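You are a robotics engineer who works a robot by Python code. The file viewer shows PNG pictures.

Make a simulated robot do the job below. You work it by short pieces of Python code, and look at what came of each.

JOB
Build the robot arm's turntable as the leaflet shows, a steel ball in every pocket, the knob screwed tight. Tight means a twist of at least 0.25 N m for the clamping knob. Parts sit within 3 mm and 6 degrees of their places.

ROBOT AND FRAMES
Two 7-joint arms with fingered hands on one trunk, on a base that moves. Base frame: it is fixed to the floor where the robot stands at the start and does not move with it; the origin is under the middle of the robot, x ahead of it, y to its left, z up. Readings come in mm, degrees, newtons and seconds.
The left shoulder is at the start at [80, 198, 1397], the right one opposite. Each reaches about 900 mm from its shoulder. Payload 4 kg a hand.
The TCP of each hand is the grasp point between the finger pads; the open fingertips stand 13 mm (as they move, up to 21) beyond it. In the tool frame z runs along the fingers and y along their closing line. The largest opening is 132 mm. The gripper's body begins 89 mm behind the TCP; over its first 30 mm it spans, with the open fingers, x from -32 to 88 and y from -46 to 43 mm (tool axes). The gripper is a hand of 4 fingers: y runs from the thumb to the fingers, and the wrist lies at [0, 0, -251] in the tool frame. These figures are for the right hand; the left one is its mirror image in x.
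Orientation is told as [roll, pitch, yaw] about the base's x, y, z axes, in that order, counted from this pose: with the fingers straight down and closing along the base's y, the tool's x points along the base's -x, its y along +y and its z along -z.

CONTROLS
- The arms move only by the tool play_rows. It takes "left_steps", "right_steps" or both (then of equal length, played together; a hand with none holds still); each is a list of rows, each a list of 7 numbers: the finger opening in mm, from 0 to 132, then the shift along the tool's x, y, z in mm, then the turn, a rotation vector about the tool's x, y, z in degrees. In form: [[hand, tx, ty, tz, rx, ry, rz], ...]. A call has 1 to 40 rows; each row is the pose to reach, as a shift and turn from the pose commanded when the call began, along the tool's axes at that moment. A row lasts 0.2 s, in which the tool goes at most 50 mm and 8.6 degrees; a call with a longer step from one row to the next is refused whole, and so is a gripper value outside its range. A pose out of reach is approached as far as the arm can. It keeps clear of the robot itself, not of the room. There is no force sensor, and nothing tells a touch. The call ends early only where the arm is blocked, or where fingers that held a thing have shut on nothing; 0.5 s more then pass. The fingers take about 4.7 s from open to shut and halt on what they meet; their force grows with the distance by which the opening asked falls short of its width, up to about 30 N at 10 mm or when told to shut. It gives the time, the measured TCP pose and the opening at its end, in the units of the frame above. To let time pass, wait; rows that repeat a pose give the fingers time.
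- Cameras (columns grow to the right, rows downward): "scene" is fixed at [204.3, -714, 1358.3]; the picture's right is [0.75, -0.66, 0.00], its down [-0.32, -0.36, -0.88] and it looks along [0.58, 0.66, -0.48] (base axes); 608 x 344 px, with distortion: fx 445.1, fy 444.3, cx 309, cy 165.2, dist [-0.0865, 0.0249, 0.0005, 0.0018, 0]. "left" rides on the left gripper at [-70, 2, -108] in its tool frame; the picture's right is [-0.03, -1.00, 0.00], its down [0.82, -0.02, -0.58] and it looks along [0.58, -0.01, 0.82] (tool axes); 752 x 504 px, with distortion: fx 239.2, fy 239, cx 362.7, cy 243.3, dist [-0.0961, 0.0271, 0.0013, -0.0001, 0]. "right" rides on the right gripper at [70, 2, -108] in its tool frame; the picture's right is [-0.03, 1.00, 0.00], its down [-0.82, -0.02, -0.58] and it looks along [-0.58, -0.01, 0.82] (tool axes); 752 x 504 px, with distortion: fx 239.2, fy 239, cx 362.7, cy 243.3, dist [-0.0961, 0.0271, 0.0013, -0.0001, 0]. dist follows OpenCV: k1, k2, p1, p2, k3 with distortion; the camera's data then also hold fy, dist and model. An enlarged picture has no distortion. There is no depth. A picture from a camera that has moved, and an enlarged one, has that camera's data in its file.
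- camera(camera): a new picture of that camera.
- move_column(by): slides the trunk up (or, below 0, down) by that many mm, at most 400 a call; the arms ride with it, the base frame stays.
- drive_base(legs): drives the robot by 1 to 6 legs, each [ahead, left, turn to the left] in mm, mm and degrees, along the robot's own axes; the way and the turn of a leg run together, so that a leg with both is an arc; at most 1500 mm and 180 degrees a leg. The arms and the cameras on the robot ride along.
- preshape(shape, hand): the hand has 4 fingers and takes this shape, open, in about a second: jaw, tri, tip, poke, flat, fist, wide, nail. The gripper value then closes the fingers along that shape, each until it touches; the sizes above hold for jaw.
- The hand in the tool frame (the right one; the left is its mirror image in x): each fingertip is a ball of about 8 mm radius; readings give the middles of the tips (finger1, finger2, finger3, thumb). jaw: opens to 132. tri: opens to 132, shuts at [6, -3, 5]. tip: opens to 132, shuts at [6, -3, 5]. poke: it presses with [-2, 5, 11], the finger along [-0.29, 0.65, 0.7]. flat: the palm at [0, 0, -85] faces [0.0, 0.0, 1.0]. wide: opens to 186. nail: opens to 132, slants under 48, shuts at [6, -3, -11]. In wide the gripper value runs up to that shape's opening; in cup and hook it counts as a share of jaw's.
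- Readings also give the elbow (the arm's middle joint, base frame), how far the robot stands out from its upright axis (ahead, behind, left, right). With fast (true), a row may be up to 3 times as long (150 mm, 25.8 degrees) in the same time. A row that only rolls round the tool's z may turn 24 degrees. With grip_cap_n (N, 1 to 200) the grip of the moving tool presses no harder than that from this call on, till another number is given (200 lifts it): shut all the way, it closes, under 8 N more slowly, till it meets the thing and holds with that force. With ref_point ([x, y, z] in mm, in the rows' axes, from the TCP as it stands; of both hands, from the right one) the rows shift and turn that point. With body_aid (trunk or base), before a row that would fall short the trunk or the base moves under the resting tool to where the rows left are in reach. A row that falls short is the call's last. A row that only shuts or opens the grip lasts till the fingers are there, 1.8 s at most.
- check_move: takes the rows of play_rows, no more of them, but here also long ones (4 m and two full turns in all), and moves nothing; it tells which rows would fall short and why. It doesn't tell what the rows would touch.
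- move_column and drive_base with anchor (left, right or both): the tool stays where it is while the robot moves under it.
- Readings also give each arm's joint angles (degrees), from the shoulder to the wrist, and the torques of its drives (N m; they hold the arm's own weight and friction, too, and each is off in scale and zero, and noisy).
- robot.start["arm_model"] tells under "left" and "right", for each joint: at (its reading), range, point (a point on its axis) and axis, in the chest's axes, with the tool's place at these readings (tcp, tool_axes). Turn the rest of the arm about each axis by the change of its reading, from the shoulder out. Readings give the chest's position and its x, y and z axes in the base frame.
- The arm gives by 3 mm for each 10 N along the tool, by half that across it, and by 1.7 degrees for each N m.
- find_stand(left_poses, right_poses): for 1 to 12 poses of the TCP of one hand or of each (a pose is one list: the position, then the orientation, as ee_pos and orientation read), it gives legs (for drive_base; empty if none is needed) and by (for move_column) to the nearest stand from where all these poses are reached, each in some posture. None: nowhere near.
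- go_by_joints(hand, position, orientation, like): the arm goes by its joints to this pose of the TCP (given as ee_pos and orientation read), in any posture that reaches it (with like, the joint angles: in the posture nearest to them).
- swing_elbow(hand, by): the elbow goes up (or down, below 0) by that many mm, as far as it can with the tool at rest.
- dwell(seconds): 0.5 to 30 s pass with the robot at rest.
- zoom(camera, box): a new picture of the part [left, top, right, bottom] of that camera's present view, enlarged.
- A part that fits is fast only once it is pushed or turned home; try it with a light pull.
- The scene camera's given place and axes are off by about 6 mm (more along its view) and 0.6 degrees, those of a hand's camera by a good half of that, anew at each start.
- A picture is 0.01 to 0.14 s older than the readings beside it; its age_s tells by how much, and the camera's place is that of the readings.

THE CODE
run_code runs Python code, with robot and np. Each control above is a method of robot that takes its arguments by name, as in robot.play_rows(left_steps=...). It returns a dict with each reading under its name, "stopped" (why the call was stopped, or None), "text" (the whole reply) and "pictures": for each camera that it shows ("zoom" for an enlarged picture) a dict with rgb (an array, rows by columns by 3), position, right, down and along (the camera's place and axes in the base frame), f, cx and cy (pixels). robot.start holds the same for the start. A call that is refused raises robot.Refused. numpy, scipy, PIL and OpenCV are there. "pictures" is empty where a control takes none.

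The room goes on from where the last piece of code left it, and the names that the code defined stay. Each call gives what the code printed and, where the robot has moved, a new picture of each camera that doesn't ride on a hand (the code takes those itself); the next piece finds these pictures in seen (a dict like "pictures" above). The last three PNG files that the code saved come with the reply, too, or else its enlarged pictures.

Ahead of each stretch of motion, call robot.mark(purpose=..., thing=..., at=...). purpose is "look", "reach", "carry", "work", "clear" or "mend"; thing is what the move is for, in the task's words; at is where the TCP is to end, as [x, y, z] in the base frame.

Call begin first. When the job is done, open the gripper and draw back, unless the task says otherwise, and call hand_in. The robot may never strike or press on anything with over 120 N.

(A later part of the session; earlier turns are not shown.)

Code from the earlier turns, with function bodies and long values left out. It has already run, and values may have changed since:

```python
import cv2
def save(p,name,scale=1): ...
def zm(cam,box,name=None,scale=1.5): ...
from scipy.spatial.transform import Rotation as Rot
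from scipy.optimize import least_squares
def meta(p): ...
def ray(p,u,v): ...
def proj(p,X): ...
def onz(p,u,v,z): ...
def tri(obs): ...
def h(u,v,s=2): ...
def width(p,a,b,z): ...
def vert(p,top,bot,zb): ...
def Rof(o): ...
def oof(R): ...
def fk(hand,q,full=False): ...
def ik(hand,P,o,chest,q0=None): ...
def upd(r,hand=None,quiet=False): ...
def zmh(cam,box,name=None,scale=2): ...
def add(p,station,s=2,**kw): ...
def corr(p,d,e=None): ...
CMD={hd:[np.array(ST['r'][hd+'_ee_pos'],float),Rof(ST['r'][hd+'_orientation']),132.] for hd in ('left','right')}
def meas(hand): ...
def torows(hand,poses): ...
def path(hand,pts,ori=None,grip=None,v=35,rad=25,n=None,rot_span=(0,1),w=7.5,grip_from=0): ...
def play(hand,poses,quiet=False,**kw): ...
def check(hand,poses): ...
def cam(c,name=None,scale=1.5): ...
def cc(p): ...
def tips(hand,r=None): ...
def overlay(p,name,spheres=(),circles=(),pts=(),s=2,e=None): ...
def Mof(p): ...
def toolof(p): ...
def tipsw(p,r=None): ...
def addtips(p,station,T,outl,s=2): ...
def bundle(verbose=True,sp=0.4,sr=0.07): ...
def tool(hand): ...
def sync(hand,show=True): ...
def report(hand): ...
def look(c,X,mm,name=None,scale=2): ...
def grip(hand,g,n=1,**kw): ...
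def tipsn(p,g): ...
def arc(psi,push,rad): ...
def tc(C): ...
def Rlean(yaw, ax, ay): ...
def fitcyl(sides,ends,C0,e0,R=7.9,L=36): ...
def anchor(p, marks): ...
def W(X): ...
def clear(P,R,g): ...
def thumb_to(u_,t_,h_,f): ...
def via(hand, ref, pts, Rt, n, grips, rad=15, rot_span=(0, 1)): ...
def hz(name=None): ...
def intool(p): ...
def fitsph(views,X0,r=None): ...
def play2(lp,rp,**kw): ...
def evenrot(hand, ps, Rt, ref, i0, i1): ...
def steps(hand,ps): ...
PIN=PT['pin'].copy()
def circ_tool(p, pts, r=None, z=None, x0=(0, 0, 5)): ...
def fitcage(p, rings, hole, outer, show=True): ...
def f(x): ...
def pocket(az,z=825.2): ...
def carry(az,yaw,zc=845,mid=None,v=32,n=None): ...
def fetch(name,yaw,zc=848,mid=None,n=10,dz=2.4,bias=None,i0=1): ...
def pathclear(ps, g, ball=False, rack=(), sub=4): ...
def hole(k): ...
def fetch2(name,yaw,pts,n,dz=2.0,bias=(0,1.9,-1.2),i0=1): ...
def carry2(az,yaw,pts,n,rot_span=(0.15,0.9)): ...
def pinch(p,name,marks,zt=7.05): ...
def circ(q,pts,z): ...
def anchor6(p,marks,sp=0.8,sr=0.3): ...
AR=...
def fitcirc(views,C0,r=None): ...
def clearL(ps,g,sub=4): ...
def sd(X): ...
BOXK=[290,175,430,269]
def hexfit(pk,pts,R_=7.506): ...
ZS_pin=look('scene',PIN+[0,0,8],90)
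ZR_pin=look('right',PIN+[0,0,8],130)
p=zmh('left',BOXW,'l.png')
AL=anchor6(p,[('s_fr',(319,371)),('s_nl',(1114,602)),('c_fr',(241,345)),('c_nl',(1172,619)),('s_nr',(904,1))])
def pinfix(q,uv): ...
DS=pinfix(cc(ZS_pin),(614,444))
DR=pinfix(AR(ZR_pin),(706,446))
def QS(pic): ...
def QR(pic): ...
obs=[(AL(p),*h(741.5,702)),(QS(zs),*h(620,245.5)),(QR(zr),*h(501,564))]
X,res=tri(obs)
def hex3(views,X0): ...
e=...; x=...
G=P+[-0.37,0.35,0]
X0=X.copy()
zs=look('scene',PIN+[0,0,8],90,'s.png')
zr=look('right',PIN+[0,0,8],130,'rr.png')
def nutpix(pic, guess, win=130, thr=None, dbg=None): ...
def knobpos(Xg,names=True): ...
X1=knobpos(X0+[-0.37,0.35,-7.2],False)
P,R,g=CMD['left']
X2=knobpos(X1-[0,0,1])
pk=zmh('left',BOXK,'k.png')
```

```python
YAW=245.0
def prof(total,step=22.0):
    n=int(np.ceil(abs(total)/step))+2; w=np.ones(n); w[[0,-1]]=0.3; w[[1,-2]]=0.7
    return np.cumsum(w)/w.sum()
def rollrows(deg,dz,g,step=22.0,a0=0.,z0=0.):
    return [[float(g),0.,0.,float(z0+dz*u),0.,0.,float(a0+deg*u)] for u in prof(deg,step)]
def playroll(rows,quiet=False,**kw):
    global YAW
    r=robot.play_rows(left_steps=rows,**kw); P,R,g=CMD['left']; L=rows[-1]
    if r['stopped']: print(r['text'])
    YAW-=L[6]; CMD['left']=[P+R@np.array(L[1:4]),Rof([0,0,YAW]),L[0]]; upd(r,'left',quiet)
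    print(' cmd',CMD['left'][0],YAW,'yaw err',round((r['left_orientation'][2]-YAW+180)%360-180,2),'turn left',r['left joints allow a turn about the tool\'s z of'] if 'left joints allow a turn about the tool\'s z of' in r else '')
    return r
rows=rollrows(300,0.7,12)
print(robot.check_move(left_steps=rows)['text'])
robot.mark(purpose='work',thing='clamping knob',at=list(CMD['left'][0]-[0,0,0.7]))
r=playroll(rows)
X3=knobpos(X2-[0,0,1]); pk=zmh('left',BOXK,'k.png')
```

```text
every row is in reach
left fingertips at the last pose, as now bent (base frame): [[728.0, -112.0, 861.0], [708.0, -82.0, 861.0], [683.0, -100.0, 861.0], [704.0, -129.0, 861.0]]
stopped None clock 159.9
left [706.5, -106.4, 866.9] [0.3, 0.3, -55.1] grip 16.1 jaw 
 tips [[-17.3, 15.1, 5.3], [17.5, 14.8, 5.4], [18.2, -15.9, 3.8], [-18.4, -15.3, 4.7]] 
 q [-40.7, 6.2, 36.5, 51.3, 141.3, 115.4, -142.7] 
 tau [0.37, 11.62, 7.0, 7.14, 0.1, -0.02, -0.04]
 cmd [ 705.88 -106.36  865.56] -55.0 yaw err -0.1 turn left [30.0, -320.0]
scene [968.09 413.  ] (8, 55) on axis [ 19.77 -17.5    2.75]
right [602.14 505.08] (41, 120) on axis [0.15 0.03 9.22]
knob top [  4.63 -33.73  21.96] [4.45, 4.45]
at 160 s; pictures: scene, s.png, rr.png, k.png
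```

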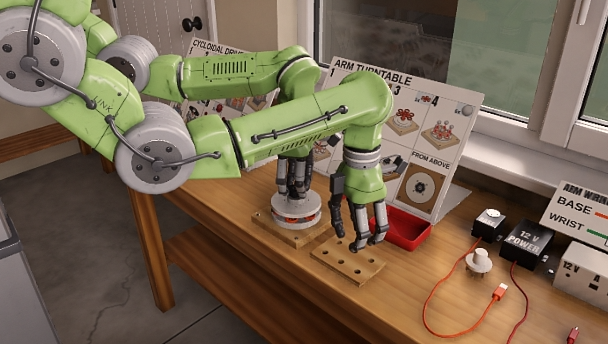

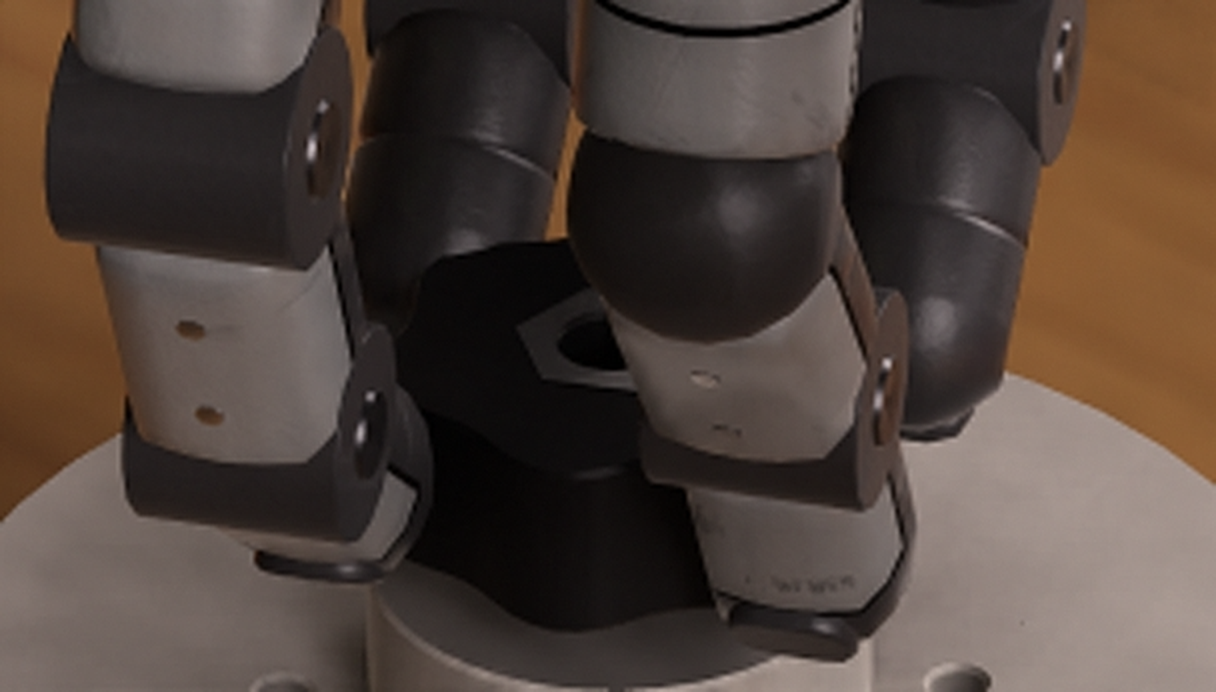

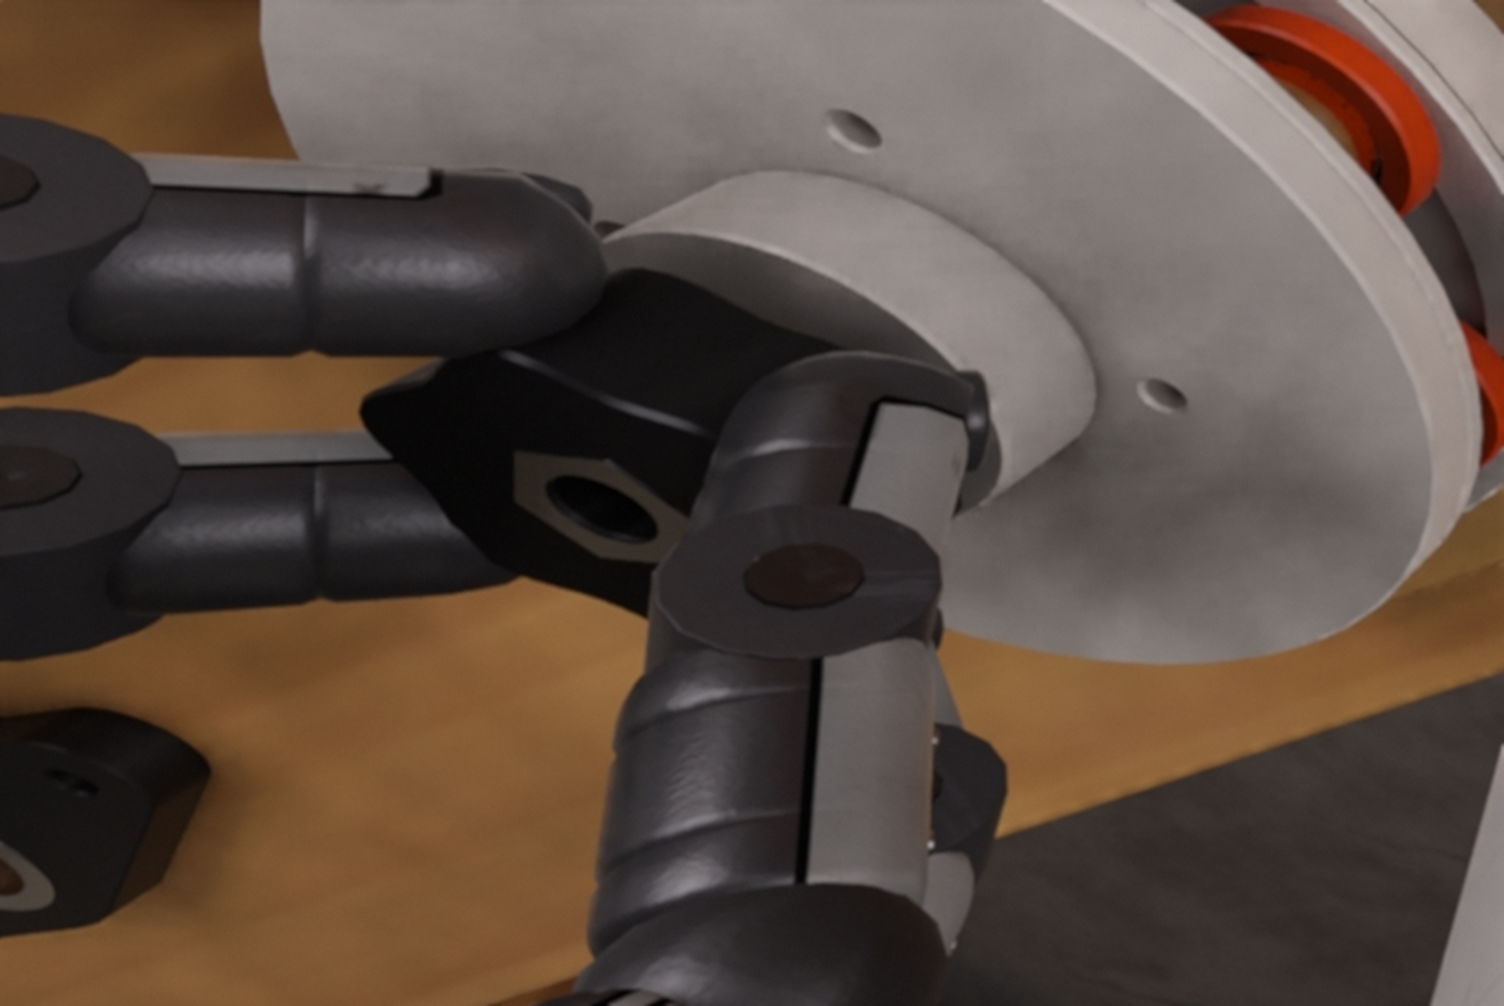

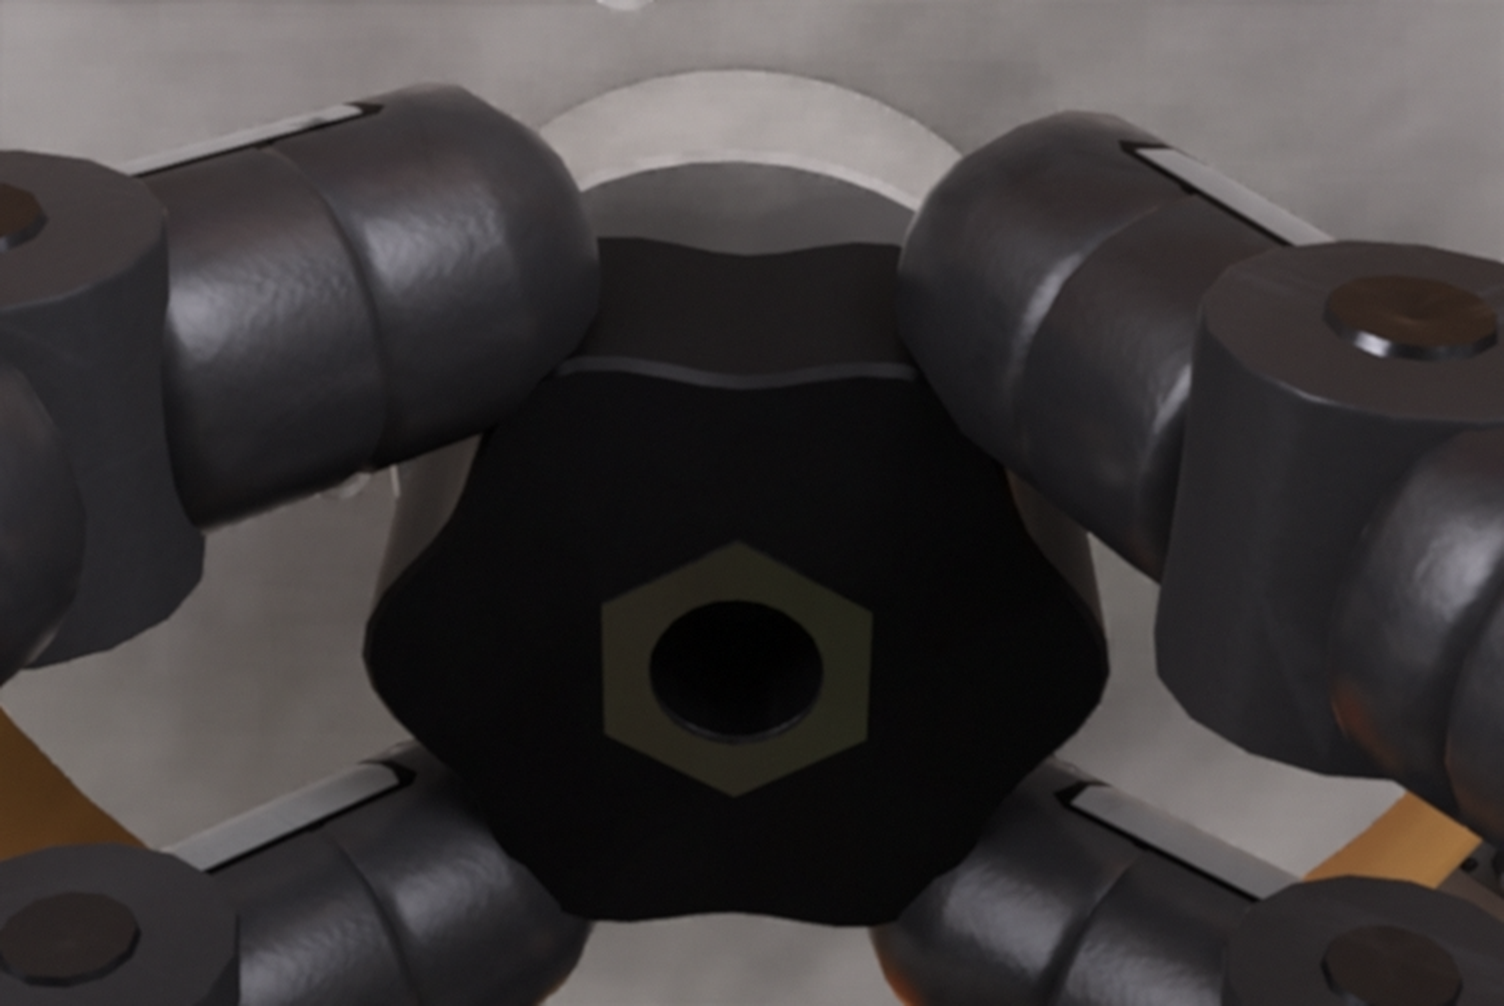

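```python
def regrip(deg=300,dz=0.,cap=4.5,g=12):
    rows=[[31.,0,0,0,0,0,0]]+rollrows(-deg,dz,31); rows.append([float(g)]+rows[-1][1:])
    robot.mark(purpose='reach',thing='clamping knob',at=list(CMD['left'][0]-[0,0,dz]))
    r=playroll(rows,quiet=True,grip_cap_n=cap); print('regrip',r['stopped'],r['left_grip_width'],r['left_fingertips'],r['left_joint torques'])
    return r['stopped'] is None and 13.5<r['left_grip_width']<21
def stroke(deg=300,g=12,step=22.,**kw):
    dz=1.25*deg/360
    robot.mark(purpose='work',thing='clamping knob',at=list(CMD['left'][0]-[0,0,dz]))
    r=playroll(rollrows(deg,dz,g,step),quiet=True,**kw); print('stroke',r['stopped'],r['left_grip_width'],r['left_fingertips'],r['left_joint torques'])
    return r['stopped'] is None
def depth(zg,name='rr.png'):
    zr=look('right',PIN+[0,0,8],130,name); q=QR(zr); c,sz=nutpix(zr,(proj(q,PIN+[0.2,0,zg])+.5)*2-.5); o,d=ray(q,*h(*c)); t=((PIN-o)[:2]@d[:2])/(d[:2]@d[:2]); v=o+t*d-PIN; print('knob top above pin tip',v,sz); return v[2]
if regrip():
    zmh('left',BOXK,'k0.png'); depth(9.2,None)
    stroke()
KZ=depth(8.2); pk=zmh('left',BOXK,'k.png')
```

```text
cmd [ 705.88 -106.36  865.56] 245.0 yaw err 0.1 turn left [330.0, -20.0]
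regrip None 15.5 [[-17.3, 15.1, 5.3], [17.5, 14.8, 5.4], [17.8, -15.2, 5.2], [-18.4, -15.3, 4.7]] [0.42, 13.83, 6.93, 8.71, -0.12, -0.08, 0.03]
knob top above pin tip [0.14 0.03 9.15] (40, 120)
 cmd [ 705.88 -106.36  864.52] -55.0 yaw err 0.2 turn left [30.0, -320.0]
stroke None 13.7 [[-17.6, 14.6, 6.0], [17.5, 14.8, 5.4], [17.8, -15.2, 5.2], [-19.0, -15.1, 5.1]] [0.97, 13.67, 7.89, 8.46, 0.02, -0.09, 0.03]
knob top above pin tip [0.   0.   8.08] (41, 117)
at 169 s; pictures: scene, k0.png, rr.png, k.png
```

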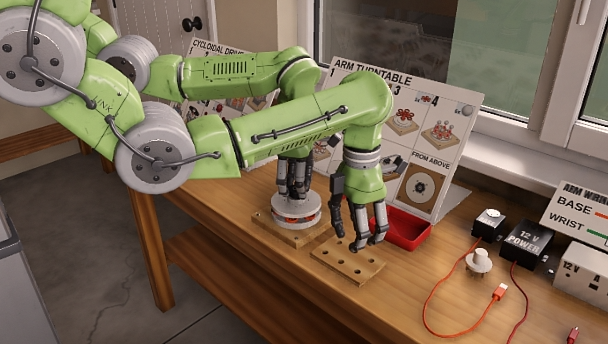

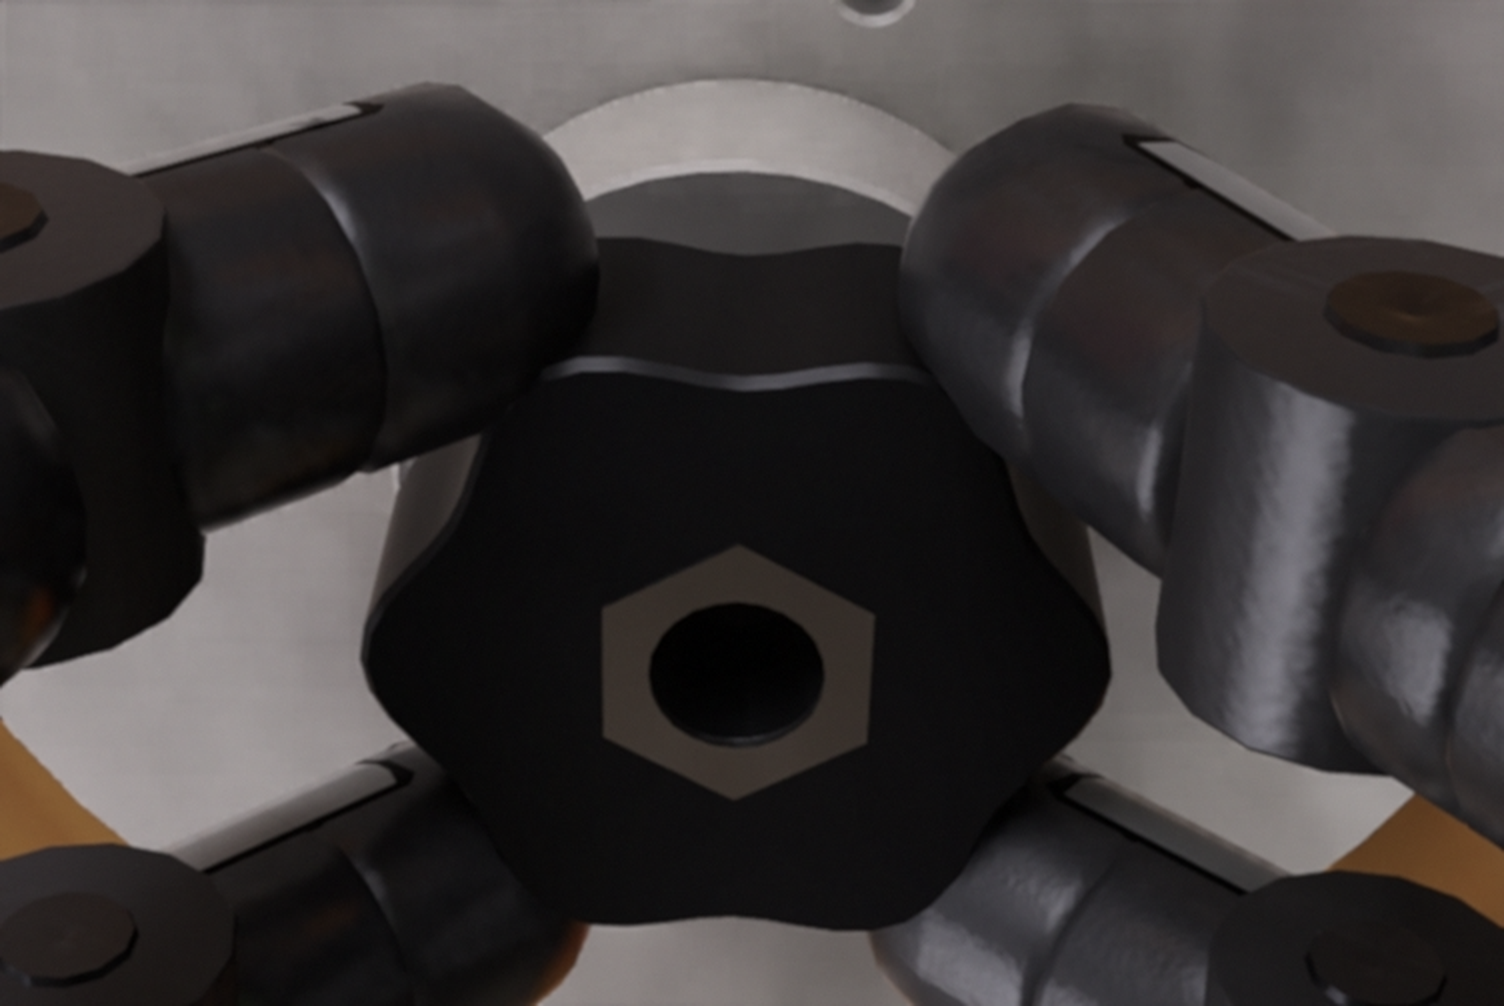

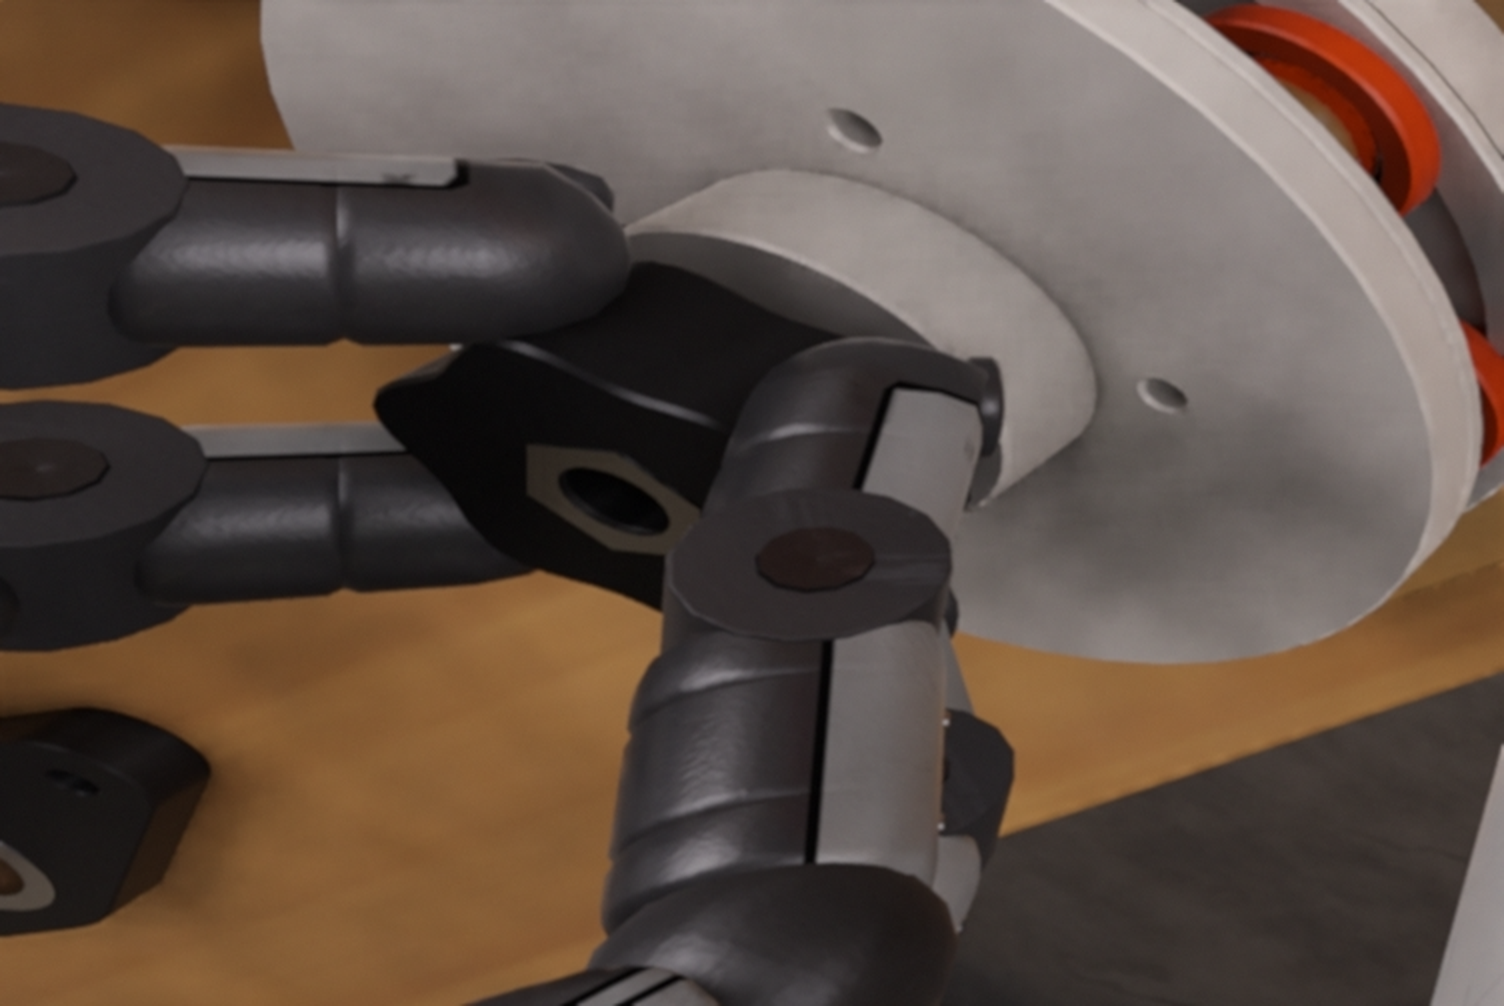

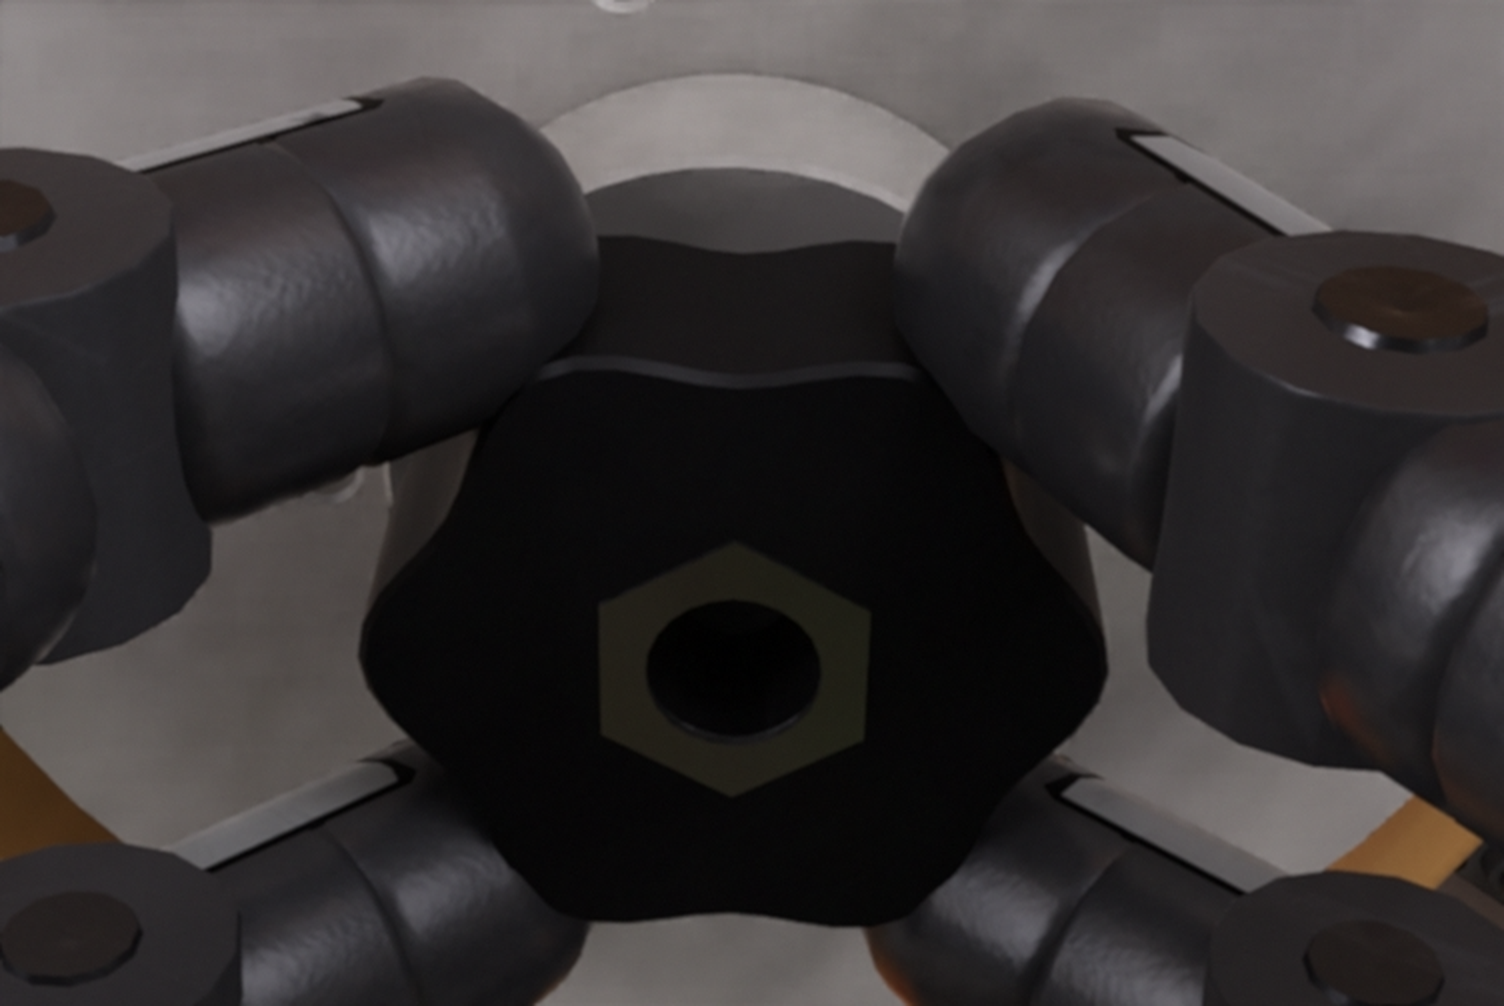

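```python
for i in range(2):
    if not regrip(): break
    if not stroke(): break
    z=depth(KZ-1.04); d=KZ-z; KZ=z
    if not 0.85<d<1.25: print('unexpected advance',d); break
pk=zmh('left',BOXK,'k.png'); zs=look('scene',PIN+[0,0,0],90,'s.png')
```

```text
cmd [ 705.88 -106.36  864.52] 245.0 yaw err 0.1 turn left [330.0, -20.0]
regrip None 17.2 [[-17.9, 13.8, 4.6], [17.7, 13.8, 4.5], [17.8, -15.2, 5.2], [-18.5, -16.4, 5.1]] [0.76, 13.62, 7.17, 8.79, -0.1, -0.05, 0.06]
 cmd [ 705.88 -106.36  863.47] -55.0 yaw err -0.1 turn left [30.0, -320.0]
stroke None 16.7 [[-17.4, 14.9, 4.7], [18.4, 14.8, 3.7], [17.8, -15.2, 5.2], [-19.2, -15.1, 4.4]] [0.29, 13.24, 8.19, 9.06, 0.17, -0.21, 0.04]
knob top above pin tip [0.18 0.03 7.  ] (41, 118)
 cmd [ 705.88 -106.36  863.47] 245.0 yaw err 0.1 turn left [330.0, -20.0]
regrip None 15.4 [[-18.4, 14.1, 5.9], [17.8, 15.2, 5.3], [17.7, -15.5, 5.8], [-19.2, -15.1, 4.4]] [1.64, 14.64, 7.7, 9.62, -0.53, -0.45, 0.02]
 cmd [ 705.88 -106.36  862.43] -55.0 yaw err 0.1 turn left [30.0, -320.0]
stroke None 15.6 [[-18.0, 16.1, 5.3], [17.8, 15.2, 5.3], [17.7, -15.5, 5.8], [-19.2, -15.1, 4.4]] [0.88, 14.53, 8.67, 9.23, -0.1, -0.04, 0.1]
knob top above pin tip [-0.04 -0.01  6.41] (49, 119)
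unexpected advance 0.5981864932845156
at 189 s; pictures: scene, rr.png, k.png, s.png
```

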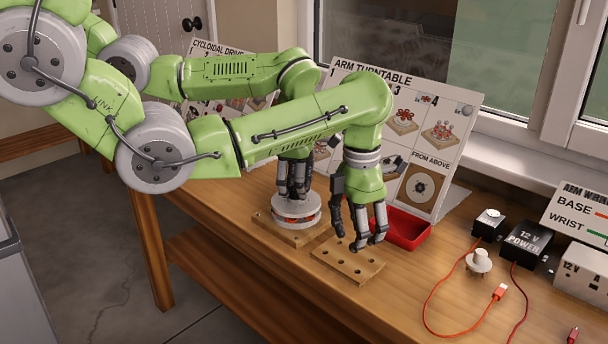

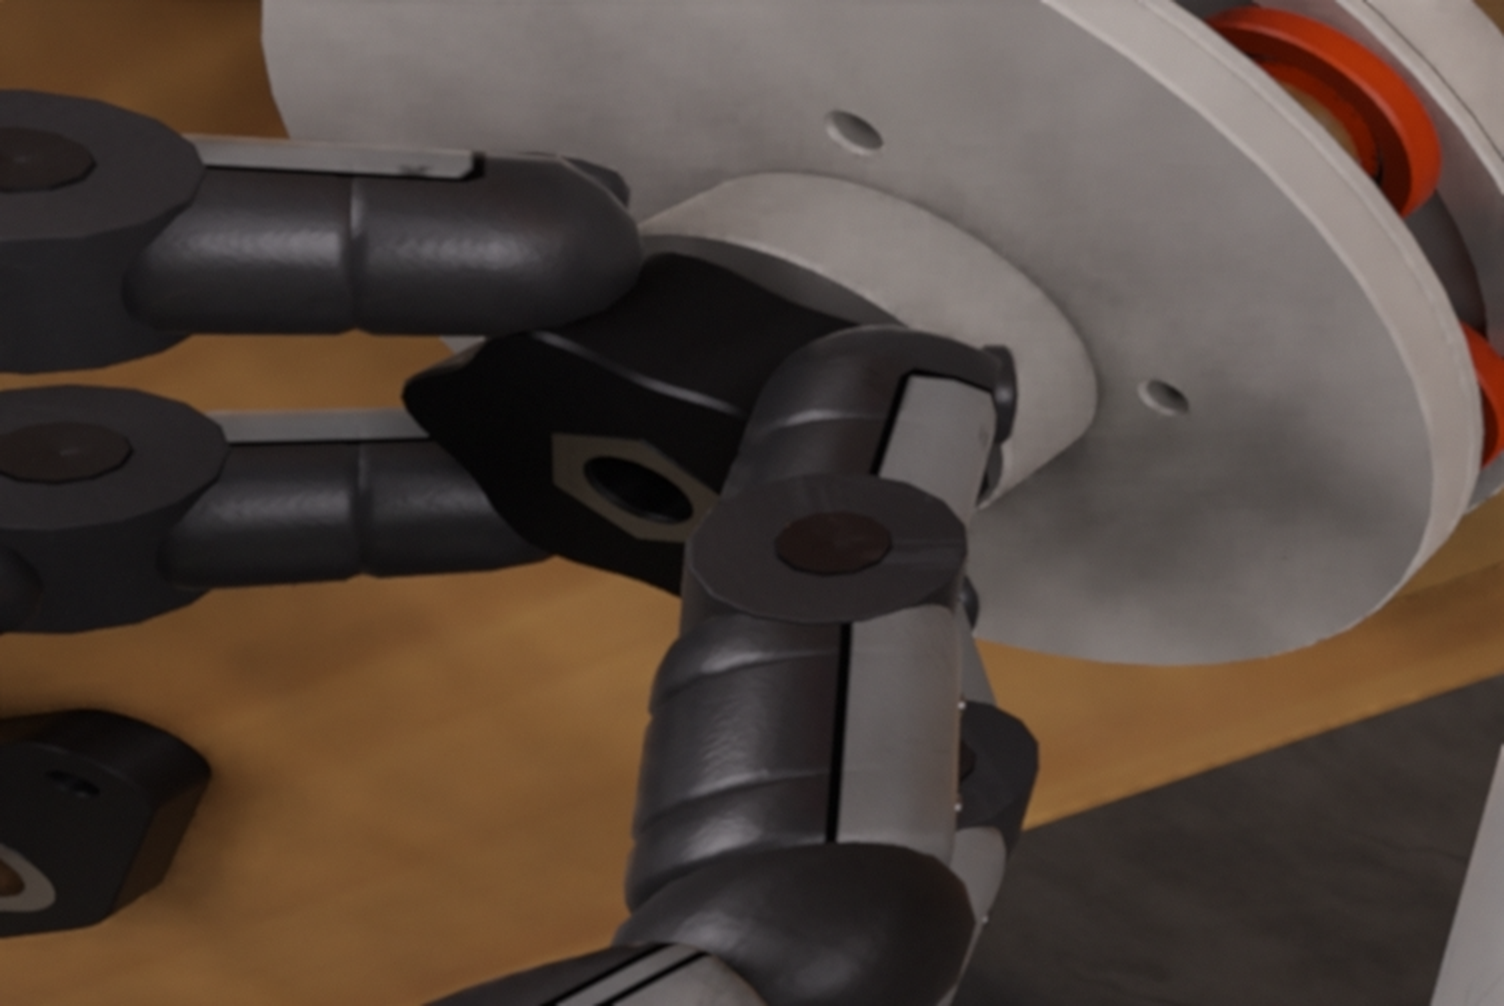

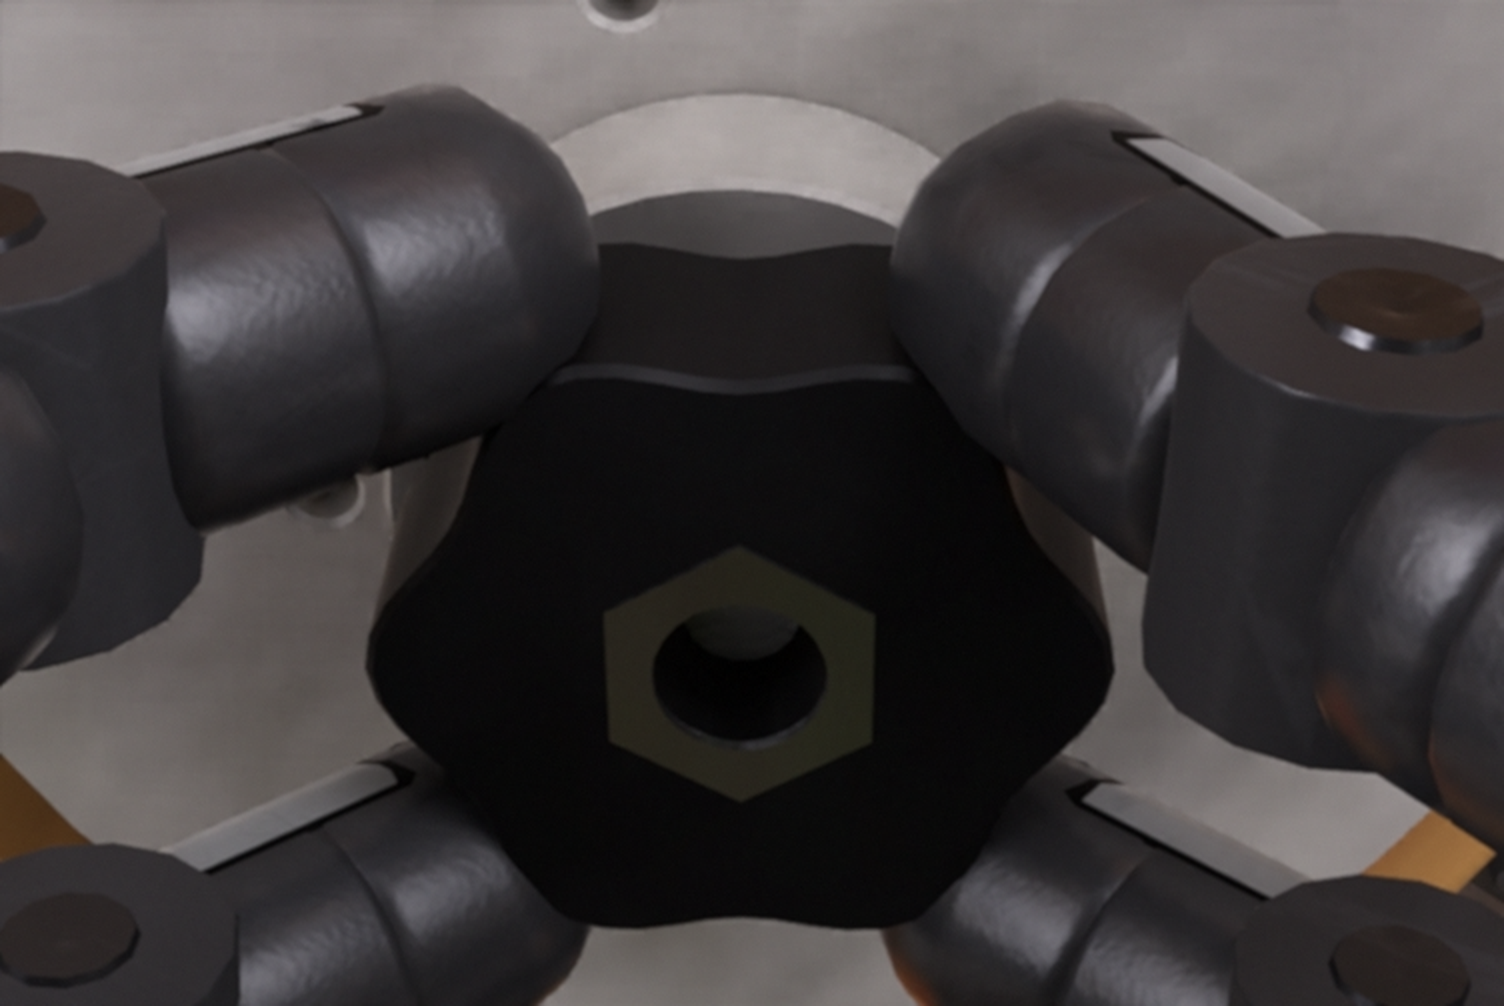

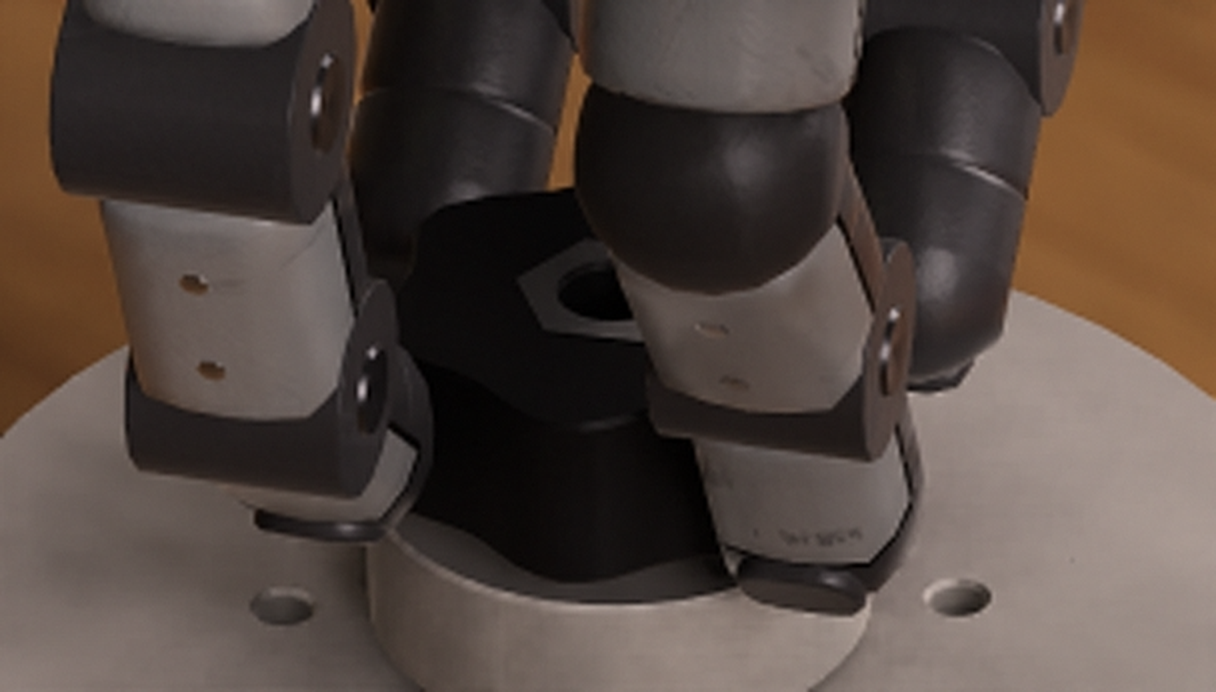

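```python
def relang(name=None):
    pk=zmh('left',BOXK,name); q=intool(pk); im=cv2.GaussianBlur(pk['rgb'].astype(np.float32).mean(2),(0,0),0.7); th=np.linspace(0,2*np.pi,360,endpoint=False)
    def samp(X):
        uv=proj(q,X).astype(np.float32); return cv2.remap(im,uv[None,:,0].copy(),uv[None,:,1].copy(),cv2.INTER_LINEAR)[0]
    def score(x,w):
        a=th-np.radians(x[2]); rr=6.53/np.cos((a%(np.pi/3))-np.pi/6); e=np.c_[np.cos(th),np.sin(th),0*th]; C=np.array([x[0],x[1],x[3]])
        return -np.mean(np.minimum(samp(C+(rr-w)[:,None]*e),70)-np.minimum(samp(C+(rr+w)[:,None]*e),70))
    from scipy.optimize import minimize
    x=min(([a,b,c,-0.5] for a in np.arange(-2,2.1,0.5) for b in np.arange(-2,2.1,0.5) for c in range(-30,30,6)),key=lambda x:score(x,0.5))
    for w in (0.25,0.08): x=minimize(score,x,args=(w,),method='Nelder-Mead',options=dict(initial_simplex=np.array(x)+np.r_[np.zeros((1,4)),np.diag([.2,.2,2,.5])],xatol=0.01,fatol=1e-3)).x
    print('knob in hand',x,round(-score(x,0.25),1)); return x[2]
a=relang()
ok=regrip(300-a,cap=5.0); a0=relang('k0.png')
if ok:
    stroke(220); a1=relang('k.png'); print('lag',a0-a1)
zr=look('right',PIN+[0,0,8],130,'rr.png')
```

```text
knob in hand [-0.21 -0.2  -1.43 -2.1 ] 20.0
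 cmd [ 705.88 -106.36  862.43] 246.42587077903187 yaw err 0.07 turn left [330.0, -10.0]
regrip None 17.7 [[-18.0, 16.1, 5.3], [17.7, 14.7, 3.7], [18.0, -15.3, 4.7], [-19.3, -16.9, 4.6]] [0.69, 13.89, 7.01, 9.0, -0.05, -0.28, 0.13]
knob in hand [-1.29 -0.26 -0.23 -1.55] 32.4
 cmd [ 705.88 -106.36  861.67] 26.425870779031868 yaw err 0.07 turn left [110.0, -230.0]
stroke None 15.9 [[-18.0, 16.1, 5.3], [17.8, 13.7, 4.5], [18.0, -15.3, 4.7], [-19.2, -14.2, 5.6]] [2.18, 13.88, 7.25, 8.74, -0.79, -0.71, -0.01]
knob in hand [-1.2   0.13 -1.53 -1.51] 31.1
lag 1.299221107664941
at 197 s; pictures: scene, k0.png, k.png, rr.png
```

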